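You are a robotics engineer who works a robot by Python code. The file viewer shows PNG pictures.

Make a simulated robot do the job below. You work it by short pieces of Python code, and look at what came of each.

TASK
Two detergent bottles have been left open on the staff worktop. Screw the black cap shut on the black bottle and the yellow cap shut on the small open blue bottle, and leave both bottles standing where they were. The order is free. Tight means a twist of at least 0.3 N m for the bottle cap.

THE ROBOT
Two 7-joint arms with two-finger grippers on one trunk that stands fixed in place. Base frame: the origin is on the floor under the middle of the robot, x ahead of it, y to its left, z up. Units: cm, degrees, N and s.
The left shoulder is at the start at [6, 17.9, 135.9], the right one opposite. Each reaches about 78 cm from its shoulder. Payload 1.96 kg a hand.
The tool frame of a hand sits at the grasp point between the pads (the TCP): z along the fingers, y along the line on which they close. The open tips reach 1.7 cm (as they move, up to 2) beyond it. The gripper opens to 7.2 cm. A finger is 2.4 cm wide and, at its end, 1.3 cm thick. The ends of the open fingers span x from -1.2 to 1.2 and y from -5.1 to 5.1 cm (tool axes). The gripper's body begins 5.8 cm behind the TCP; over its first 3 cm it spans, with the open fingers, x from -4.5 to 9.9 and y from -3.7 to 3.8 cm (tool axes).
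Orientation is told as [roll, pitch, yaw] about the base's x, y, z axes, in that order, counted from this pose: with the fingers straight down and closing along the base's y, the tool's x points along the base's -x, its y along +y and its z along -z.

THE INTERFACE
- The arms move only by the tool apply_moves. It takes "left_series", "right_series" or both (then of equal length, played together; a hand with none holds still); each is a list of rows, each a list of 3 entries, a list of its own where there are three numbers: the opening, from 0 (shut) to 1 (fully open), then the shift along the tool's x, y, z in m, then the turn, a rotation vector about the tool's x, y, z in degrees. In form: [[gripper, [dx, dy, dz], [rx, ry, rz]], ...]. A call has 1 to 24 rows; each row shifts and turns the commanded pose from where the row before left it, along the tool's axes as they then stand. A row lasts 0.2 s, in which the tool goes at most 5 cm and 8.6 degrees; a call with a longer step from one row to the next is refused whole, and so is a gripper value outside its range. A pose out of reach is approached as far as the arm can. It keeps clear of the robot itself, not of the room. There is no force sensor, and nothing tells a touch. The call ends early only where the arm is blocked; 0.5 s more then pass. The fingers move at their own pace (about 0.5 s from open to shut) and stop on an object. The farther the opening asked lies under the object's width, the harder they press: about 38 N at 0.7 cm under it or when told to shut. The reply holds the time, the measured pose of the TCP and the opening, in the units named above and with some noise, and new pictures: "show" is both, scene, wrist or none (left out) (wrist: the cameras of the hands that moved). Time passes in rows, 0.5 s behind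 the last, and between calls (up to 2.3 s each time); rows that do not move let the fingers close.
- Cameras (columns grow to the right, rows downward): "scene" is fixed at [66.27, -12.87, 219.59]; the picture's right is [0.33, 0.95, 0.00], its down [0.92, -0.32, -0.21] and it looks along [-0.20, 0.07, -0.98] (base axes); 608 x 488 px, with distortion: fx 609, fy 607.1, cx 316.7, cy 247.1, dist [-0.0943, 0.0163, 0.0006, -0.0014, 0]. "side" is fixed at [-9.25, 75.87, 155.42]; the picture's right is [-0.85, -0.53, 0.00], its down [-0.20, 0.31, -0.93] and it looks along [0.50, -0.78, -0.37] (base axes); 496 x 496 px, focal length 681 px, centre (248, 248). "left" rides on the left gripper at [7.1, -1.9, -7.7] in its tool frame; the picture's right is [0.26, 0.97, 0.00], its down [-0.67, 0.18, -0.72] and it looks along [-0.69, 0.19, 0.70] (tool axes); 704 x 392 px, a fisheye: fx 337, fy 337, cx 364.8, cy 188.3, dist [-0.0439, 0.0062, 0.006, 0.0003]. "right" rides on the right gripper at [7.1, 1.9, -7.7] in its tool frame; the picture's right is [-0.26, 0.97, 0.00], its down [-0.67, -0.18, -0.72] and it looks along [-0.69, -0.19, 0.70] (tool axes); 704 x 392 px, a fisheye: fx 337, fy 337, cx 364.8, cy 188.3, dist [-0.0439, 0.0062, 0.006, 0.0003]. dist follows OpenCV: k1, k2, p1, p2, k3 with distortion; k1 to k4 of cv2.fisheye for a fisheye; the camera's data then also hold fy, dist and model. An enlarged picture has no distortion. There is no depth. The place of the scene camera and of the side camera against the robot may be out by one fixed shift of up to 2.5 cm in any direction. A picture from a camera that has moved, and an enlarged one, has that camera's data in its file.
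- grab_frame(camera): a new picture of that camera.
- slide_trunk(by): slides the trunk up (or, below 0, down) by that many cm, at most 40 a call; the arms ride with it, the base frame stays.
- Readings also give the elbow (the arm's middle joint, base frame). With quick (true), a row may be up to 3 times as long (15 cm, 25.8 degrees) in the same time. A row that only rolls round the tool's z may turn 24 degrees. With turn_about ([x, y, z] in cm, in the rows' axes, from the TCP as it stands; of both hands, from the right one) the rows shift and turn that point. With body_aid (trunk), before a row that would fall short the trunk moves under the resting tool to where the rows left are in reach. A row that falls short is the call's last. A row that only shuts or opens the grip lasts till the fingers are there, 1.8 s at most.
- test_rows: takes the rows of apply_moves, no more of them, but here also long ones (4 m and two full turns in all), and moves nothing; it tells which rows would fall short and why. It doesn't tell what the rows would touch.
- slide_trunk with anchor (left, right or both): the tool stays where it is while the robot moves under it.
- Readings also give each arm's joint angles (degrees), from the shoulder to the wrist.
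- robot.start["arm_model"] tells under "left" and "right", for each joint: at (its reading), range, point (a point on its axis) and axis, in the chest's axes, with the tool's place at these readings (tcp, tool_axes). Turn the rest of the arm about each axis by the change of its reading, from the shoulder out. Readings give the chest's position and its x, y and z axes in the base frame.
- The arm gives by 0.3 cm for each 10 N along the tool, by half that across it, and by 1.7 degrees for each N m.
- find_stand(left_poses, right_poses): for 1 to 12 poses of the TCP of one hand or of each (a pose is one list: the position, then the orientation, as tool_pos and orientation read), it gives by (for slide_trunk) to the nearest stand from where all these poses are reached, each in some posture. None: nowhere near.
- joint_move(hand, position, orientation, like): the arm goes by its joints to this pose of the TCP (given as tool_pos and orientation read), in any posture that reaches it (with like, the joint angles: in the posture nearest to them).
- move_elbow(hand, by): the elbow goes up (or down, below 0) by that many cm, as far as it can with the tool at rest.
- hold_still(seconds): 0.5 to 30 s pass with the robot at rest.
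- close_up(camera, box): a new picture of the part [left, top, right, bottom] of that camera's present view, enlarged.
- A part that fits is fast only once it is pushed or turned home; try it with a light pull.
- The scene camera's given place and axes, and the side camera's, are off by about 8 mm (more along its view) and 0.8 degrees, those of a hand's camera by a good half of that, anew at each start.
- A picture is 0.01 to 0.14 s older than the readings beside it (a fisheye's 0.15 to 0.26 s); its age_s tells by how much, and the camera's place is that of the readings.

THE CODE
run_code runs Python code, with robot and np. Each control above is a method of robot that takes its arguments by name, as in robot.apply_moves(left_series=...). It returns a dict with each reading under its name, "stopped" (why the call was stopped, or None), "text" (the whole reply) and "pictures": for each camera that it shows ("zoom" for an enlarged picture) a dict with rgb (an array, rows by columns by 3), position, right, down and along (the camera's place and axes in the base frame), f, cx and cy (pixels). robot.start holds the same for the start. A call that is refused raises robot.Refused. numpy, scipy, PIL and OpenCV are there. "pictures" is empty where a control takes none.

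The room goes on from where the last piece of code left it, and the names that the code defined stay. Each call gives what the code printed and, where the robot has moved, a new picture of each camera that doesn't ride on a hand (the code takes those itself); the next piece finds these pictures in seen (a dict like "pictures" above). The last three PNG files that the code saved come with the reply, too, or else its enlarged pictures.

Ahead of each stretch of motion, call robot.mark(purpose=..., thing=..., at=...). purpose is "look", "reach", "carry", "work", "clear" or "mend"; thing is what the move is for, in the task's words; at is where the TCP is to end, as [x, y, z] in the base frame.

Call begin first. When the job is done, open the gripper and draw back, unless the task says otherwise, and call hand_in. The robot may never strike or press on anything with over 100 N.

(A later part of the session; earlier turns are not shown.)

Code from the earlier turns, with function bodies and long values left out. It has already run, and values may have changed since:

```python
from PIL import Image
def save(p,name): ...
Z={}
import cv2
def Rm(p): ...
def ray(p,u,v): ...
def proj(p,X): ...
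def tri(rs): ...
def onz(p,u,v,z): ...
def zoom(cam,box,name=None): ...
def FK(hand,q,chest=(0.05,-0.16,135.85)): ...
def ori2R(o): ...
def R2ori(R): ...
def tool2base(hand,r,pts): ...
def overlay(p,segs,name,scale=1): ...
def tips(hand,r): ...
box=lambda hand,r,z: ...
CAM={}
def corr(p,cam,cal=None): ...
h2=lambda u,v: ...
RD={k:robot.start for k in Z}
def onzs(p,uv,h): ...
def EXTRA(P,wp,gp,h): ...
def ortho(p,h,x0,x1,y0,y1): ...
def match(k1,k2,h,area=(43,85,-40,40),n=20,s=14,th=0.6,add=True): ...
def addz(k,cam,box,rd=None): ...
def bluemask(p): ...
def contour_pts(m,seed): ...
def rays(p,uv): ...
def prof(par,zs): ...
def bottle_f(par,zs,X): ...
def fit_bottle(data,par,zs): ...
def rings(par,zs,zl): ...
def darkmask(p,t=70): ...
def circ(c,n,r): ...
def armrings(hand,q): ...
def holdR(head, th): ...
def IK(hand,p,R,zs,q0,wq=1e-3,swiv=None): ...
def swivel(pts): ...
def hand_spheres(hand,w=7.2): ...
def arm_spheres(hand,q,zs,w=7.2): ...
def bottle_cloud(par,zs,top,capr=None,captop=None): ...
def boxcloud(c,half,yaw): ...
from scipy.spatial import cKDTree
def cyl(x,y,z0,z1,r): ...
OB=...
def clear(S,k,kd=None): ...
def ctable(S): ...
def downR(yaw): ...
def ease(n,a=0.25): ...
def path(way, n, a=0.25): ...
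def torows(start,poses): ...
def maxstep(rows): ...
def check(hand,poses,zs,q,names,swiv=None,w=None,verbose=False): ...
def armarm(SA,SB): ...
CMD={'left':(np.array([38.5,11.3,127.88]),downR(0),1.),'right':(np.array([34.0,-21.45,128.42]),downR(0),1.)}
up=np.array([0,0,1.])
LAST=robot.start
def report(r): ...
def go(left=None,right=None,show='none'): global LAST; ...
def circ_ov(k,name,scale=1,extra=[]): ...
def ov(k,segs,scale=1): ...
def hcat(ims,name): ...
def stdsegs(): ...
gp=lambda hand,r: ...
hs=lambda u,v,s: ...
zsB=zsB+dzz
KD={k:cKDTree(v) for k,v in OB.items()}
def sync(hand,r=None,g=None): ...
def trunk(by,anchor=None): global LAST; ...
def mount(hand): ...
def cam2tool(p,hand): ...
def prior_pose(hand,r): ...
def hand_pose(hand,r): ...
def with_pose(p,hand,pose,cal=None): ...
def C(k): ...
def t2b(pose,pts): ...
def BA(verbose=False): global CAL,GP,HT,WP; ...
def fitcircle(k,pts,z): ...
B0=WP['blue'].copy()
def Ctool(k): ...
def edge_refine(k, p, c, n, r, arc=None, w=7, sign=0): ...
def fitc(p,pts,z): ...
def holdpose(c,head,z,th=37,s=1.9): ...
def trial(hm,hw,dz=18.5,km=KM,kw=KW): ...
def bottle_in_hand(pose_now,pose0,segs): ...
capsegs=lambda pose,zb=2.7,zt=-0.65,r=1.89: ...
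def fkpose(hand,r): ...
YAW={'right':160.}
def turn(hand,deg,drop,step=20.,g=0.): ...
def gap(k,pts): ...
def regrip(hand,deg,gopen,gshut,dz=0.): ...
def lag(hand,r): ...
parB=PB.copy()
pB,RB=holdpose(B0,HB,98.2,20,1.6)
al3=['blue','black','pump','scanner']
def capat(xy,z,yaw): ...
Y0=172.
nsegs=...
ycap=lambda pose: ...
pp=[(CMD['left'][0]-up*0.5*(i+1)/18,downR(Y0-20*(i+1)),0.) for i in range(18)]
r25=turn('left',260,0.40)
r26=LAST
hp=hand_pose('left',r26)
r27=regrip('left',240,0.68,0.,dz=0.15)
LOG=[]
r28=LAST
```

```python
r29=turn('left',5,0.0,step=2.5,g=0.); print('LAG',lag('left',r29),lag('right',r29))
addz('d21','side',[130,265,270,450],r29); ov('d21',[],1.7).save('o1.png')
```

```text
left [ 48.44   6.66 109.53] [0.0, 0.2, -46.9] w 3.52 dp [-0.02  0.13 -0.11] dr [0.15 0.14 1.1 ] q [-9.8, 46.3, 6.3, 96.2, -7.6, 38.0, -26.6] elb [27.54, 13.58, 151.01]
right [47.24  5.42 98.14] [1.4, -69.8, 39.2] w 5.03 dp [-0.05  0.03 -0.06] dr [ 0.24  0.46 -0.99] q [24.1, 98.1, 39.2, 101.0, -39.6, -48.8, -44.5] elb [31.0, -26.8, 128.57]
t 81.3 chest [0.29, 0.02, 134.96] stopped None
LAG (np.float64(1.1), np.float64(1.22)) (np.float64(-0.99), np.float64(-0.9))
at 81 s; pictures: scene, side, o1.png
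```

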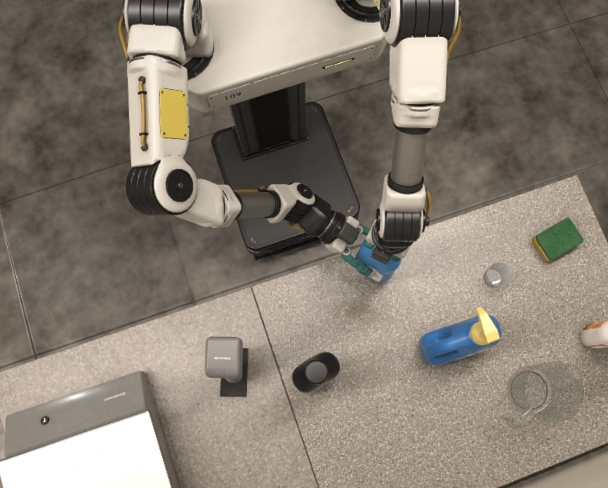

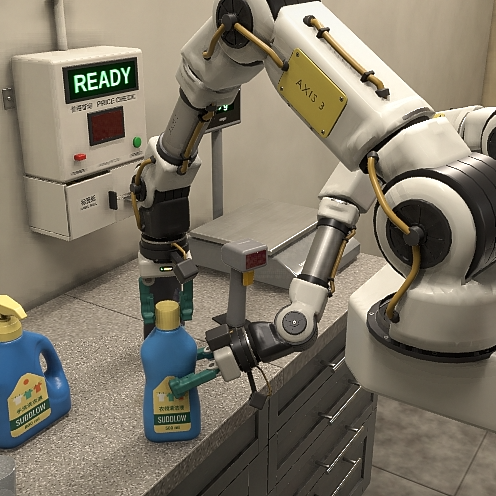

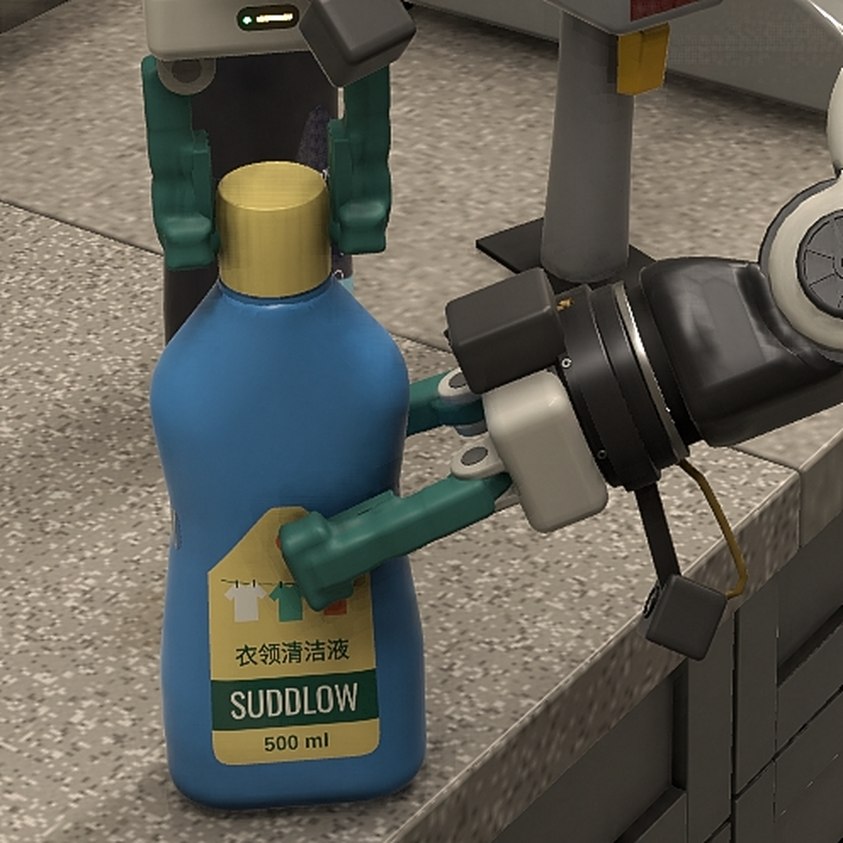

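```python
addz('Lt','left',[280,20,460,200],r29); addz('d22','side',[135,265,205,335],r29)
def enh(k,box,s):
    g=Z[k]['rgb'][box[1]:box[3],box[0]:box[2]].astype(np.float32).mean(2); g=cv2.GaussianBlur(g,(0,0),1.2)-cv2.GaussianBlur(g,(0,0),12)
    return Image.fromarray(np.clip(128+g*14,0,255).astype('uint8')).convert('RGB').resize((int((box[2]-box[0])*s),int((box[3]-box[1])*s)))
def vcat(ims,name):
    o=Image.new('RGB',(max(i.width for i in ims),sum(i.height for i in ims))); y=0
    for i in ims: o.paste(i,(0,y)); y+=i.height
    o.save(name)
vcat([enh(k,(90,280,530,560),1.8) for k in('Ls','Lt')],'o1.png')
vcat([enh(k,(130,300,335,485),3) for k in('d20','d22')],'o2.png')
def profile(k,pose,z,r=1.76):
    from scipy.ndimage import map_coordinates
    g=Z[k]['rgb'].astype(np.float32).mean(2); p=C(k); d=p['position'][:2]-pose[0][:2]; a0=np.arctan2(d[1],d[0]); A=a0+np.radians(np.arange(-50,50,0.25)); V=0
    for zz in z:
        X=np.c_[pose[0][0]+r*np.cos(A),pose[0][1]+r*np.sin(A),np.full(len(A),pose[0][2]-zz)]; uv=proj(p,X); V=V+map_coordinates(g,[uv[:,1],uv[:,0]],order=1)
    from scipy.ndimage import gaussian_filter1d as gf
    return gf(V,3)-gf(V,25)
for ka,kb in [('Ls','Lt'),('d20','d22')]:
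    pose=hand_pose('left',r28)
    if ka=='Ls':
        Zb=dict(Z[kb]); Z['tmp']=Zb; CAM['tmp']='left'; RD['tmp']=r28; a=profile(ka,pose,np.linspace(0.4,2.3,30)); b=profile('tmp',pose,np.linspace(0.4,2.3,30)); del Z['tmp']
    else: a=profile(ka,pose,np.linspace(0.4,2.3,30)); b=profile(kb,pose,np.linspace(0.4,2.3,30))
    print(ka,[(s*0.25,round(float(np.corrcoef(a[40:-40],np.roll(b,-s)[40:-40])[0,1]),2)) for s in range(-28,29,4)])
```

```text
Ls [(-7.0, 0.61), (-6.0, 0.29), (-5.0, -0.07), (-4.0, -0.42), (-3.0, -0.71), (-2.0, -0.89), (-1.0, -0.91), (0.0, -0.79), (1.0, -0.55), (2.0, -0.23), (3.0, 0.14), (4.0, 0.5), (5.0, 0.79), (6.0, 0.94), (7.0, 0.92)]
d20 [(-7.0, -0.85), (-6.0, -0.69), (-5.0, -0.41), (-4.0, -0.07), (-3.0, 0.29), (-2.0, 0.62), (-1.0, 0.87), (0.0, 0.98), (1.0, 0.9), (2.0, 0.68), (3.0, 0.37), (4.0, 0.02), (5.0, -0.31), (6.0, -0.57), (7.0, -0.74)]
at 81 s; pictures: o1.png, o2.png
```

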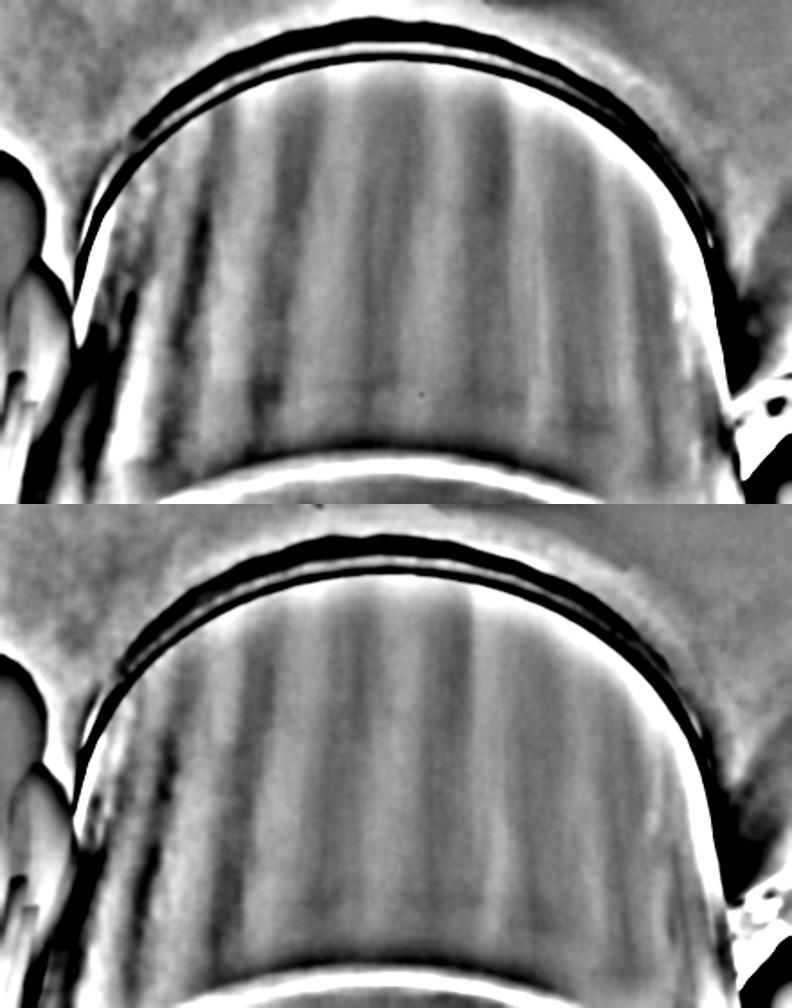

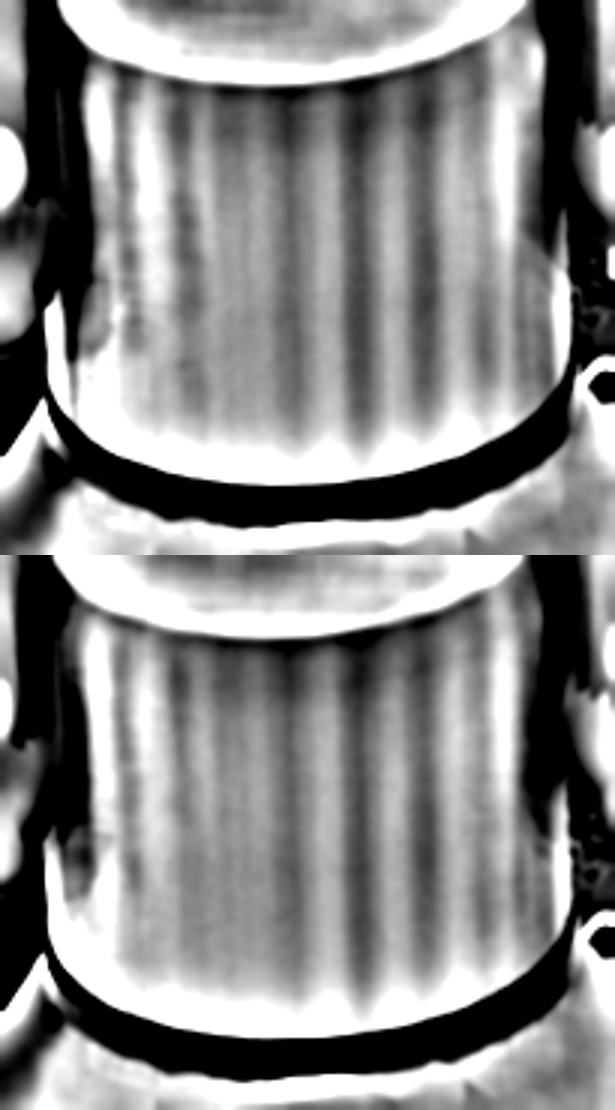

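```python
p0,Rl,_=CMD['left']; q0=CMD['right'][0]
pl=[(p0,Rl,0.9)]+path([(p0,Rl,0.9),(p0+[-0.3,0.1,5.0],Rl,1.),(np.array([40.,11.,120.]),downR(-25),1.)],12)
pr=[CMD['right']]*2+[(q0,RB,0.8),(q0,RB,1.),(q0,RB,1.)]+path([(q0,RB,1.),(q0-13*RB[:,2],RB,1.)],8)
OB['blue']=bottle_cloud(parB,zsB+0.1,B0[2],1.76,110.1); KD['blue']=cKDTree(OB['blue'])
qa,SA=check('left',pl,135,LAST['left_joint angles'],al3); qb,SB=check('right',pr,135,LAST['right_joint angles'],al3); print(armarm(SA,SB),maxstep(torows(CMD['left'],pl)),maxstep(torows(CMD['right'],pr)))
t=robot.test_rows(left_series=torows(CMD['left'],pl),right_series=torows(CMD['right'],pr)); print(t['text'])
if 'every row is in reach' in t['text']:
    robot.mark(purpose='clear',thing='yellow cap and small blue bottle',at=[40,11,120])
    r30=go(pl,pr)
    addz('s25','scene',[250,220,420,400],r30); addz('d23','side',[100,220,300,460],r30); addz('d24','side',[125,215,205,345],r30)
    hcat([ov('s1',[]),ov('s25',[])],'o1.png'); hcat([ov('d1',[],1.3),ov('d23',[],1.3)],'o2.png'); ov('d24',[],1.8).save('o3.png')
```

```text
left err 0.0 {'blue': 0.9, 'black': 20.0, 'pump': 13.9, 'scanner': 27.9, 'table': 20.4} q [ -8.  17.   3. 121.  -2.  42. -13.] swiv 1
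right err 0.0 {'blue': -0.6, 'black': 16.8, 'pump': 15.4, 'scanner': 20.9, 'table': 6.4} q [ 40.  87.  29. 127. -49. -58. -47.] swiv -55
3.7 (np.float64(1.96), np.float64(3.34)) (np.float64(1.97), np.float64(0.0))
every row is in reach
left [ 40.16  10.91 119.86] [0.2, -0.2, -24.9] w 7.0 dp [ 0.16 -0.09 -0.14] dr [ 0.1  -0.27  0.1 ] q [-8.3, 17.2, 3.5, 121.6, -1.8, 41.1, -11.9] elb [16.99, 16.22, 160.13]
right [ 38.16  -2.63 102.57] [0.1, -69.8, 41.5] w 7.17 dp [ 0.02  0.08 -0.08] dr [-0.11  0.17  0.09] q [39.9, 87.1, 29.0, 127.3, -49.1, -58.2, -47.1] elb [27.85, -33.97, 133.57]
t 85.1 chest [0.25, -0.07, 135.25] stopped None
at 85 s; pictures: scene, side, o1.png, o2.png, o3.png
```

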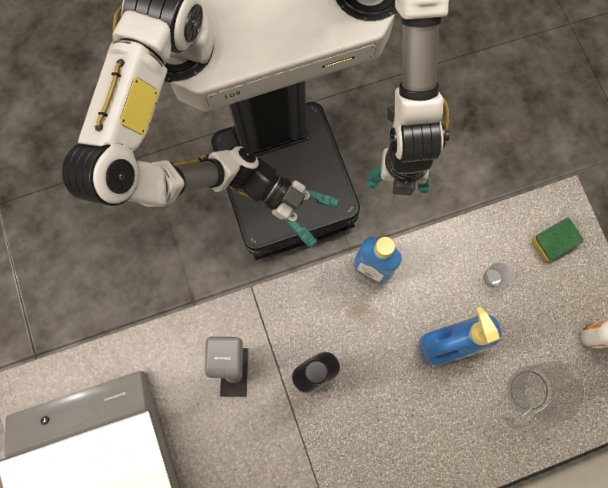

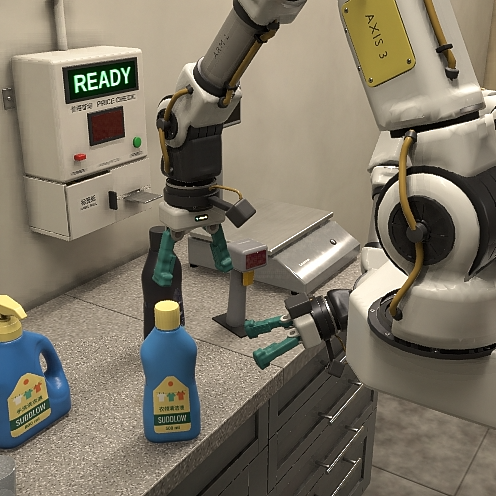

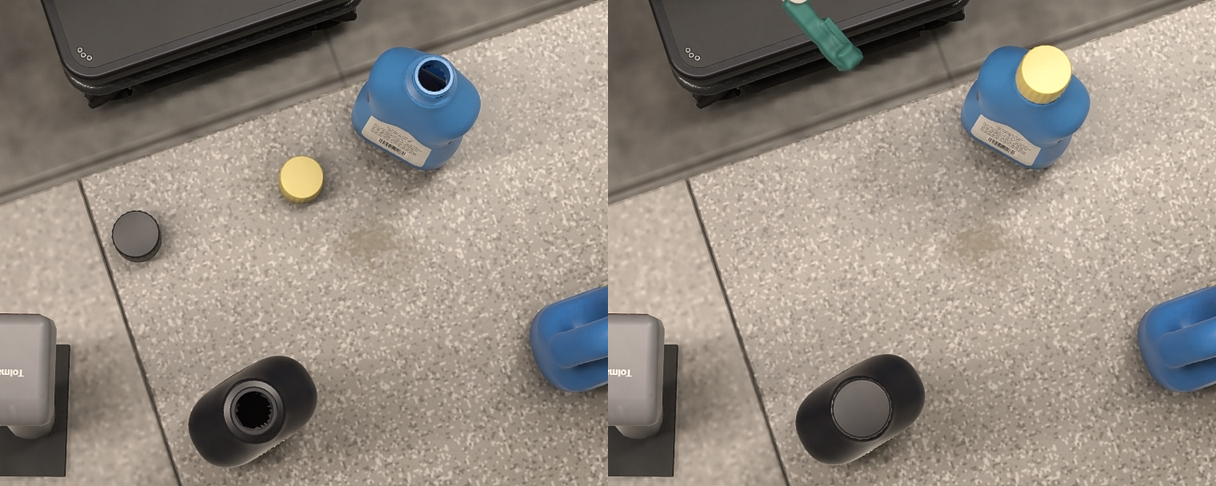

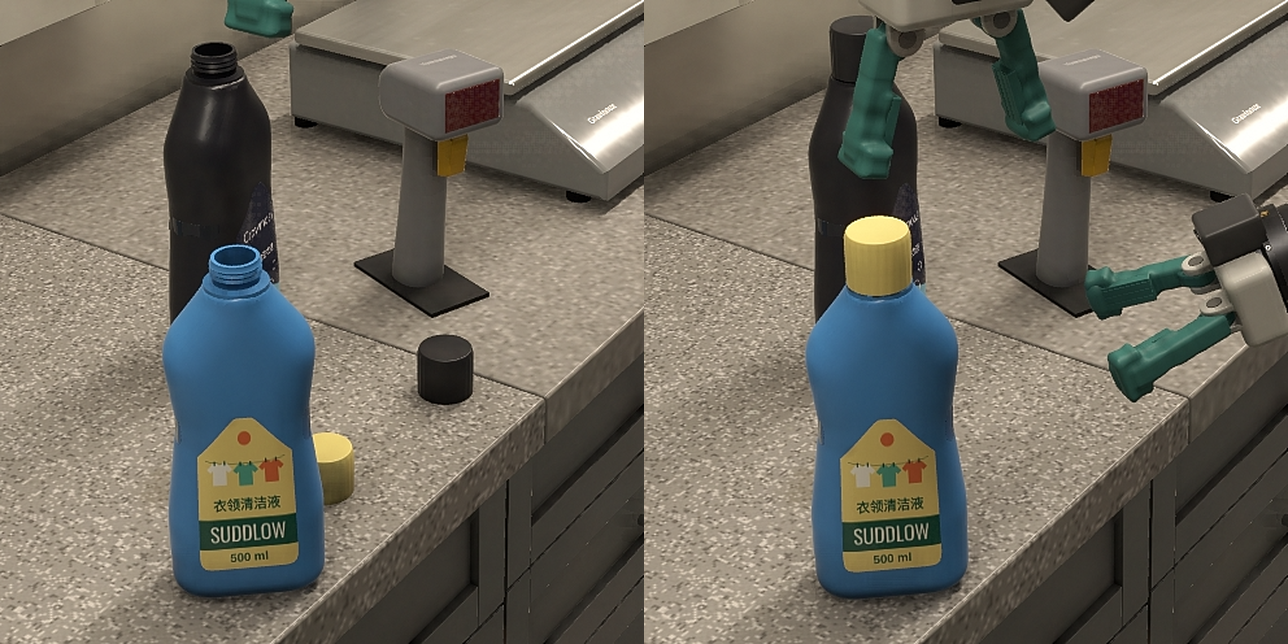

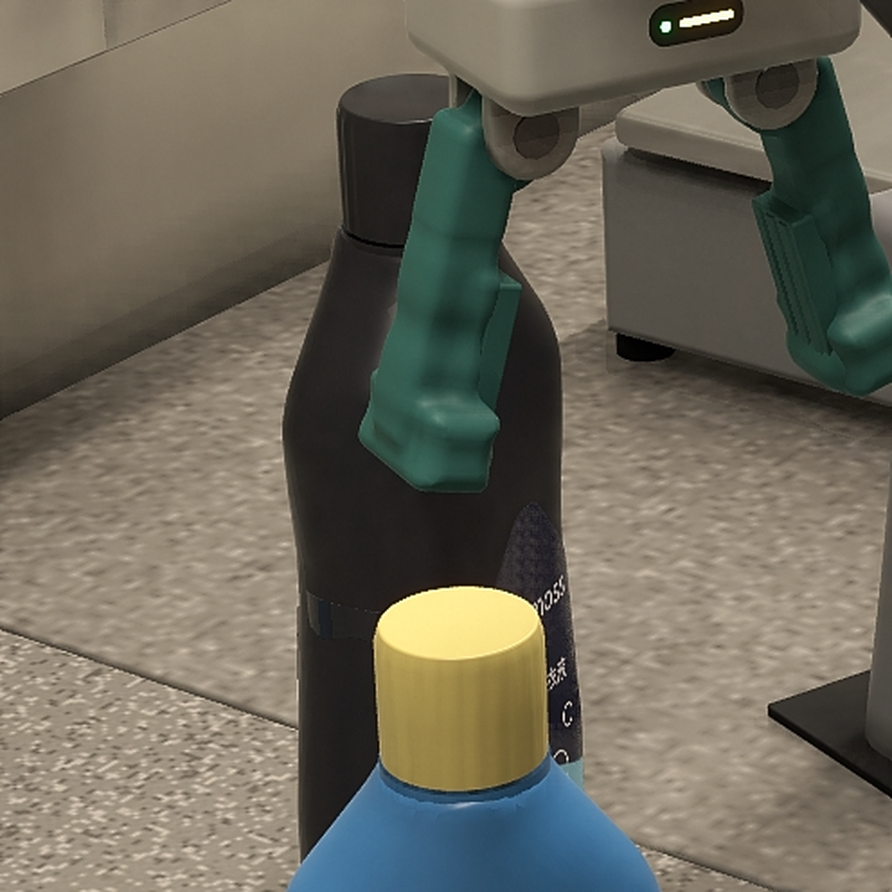

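Request:
hand_in()

```text
Handed in.
```

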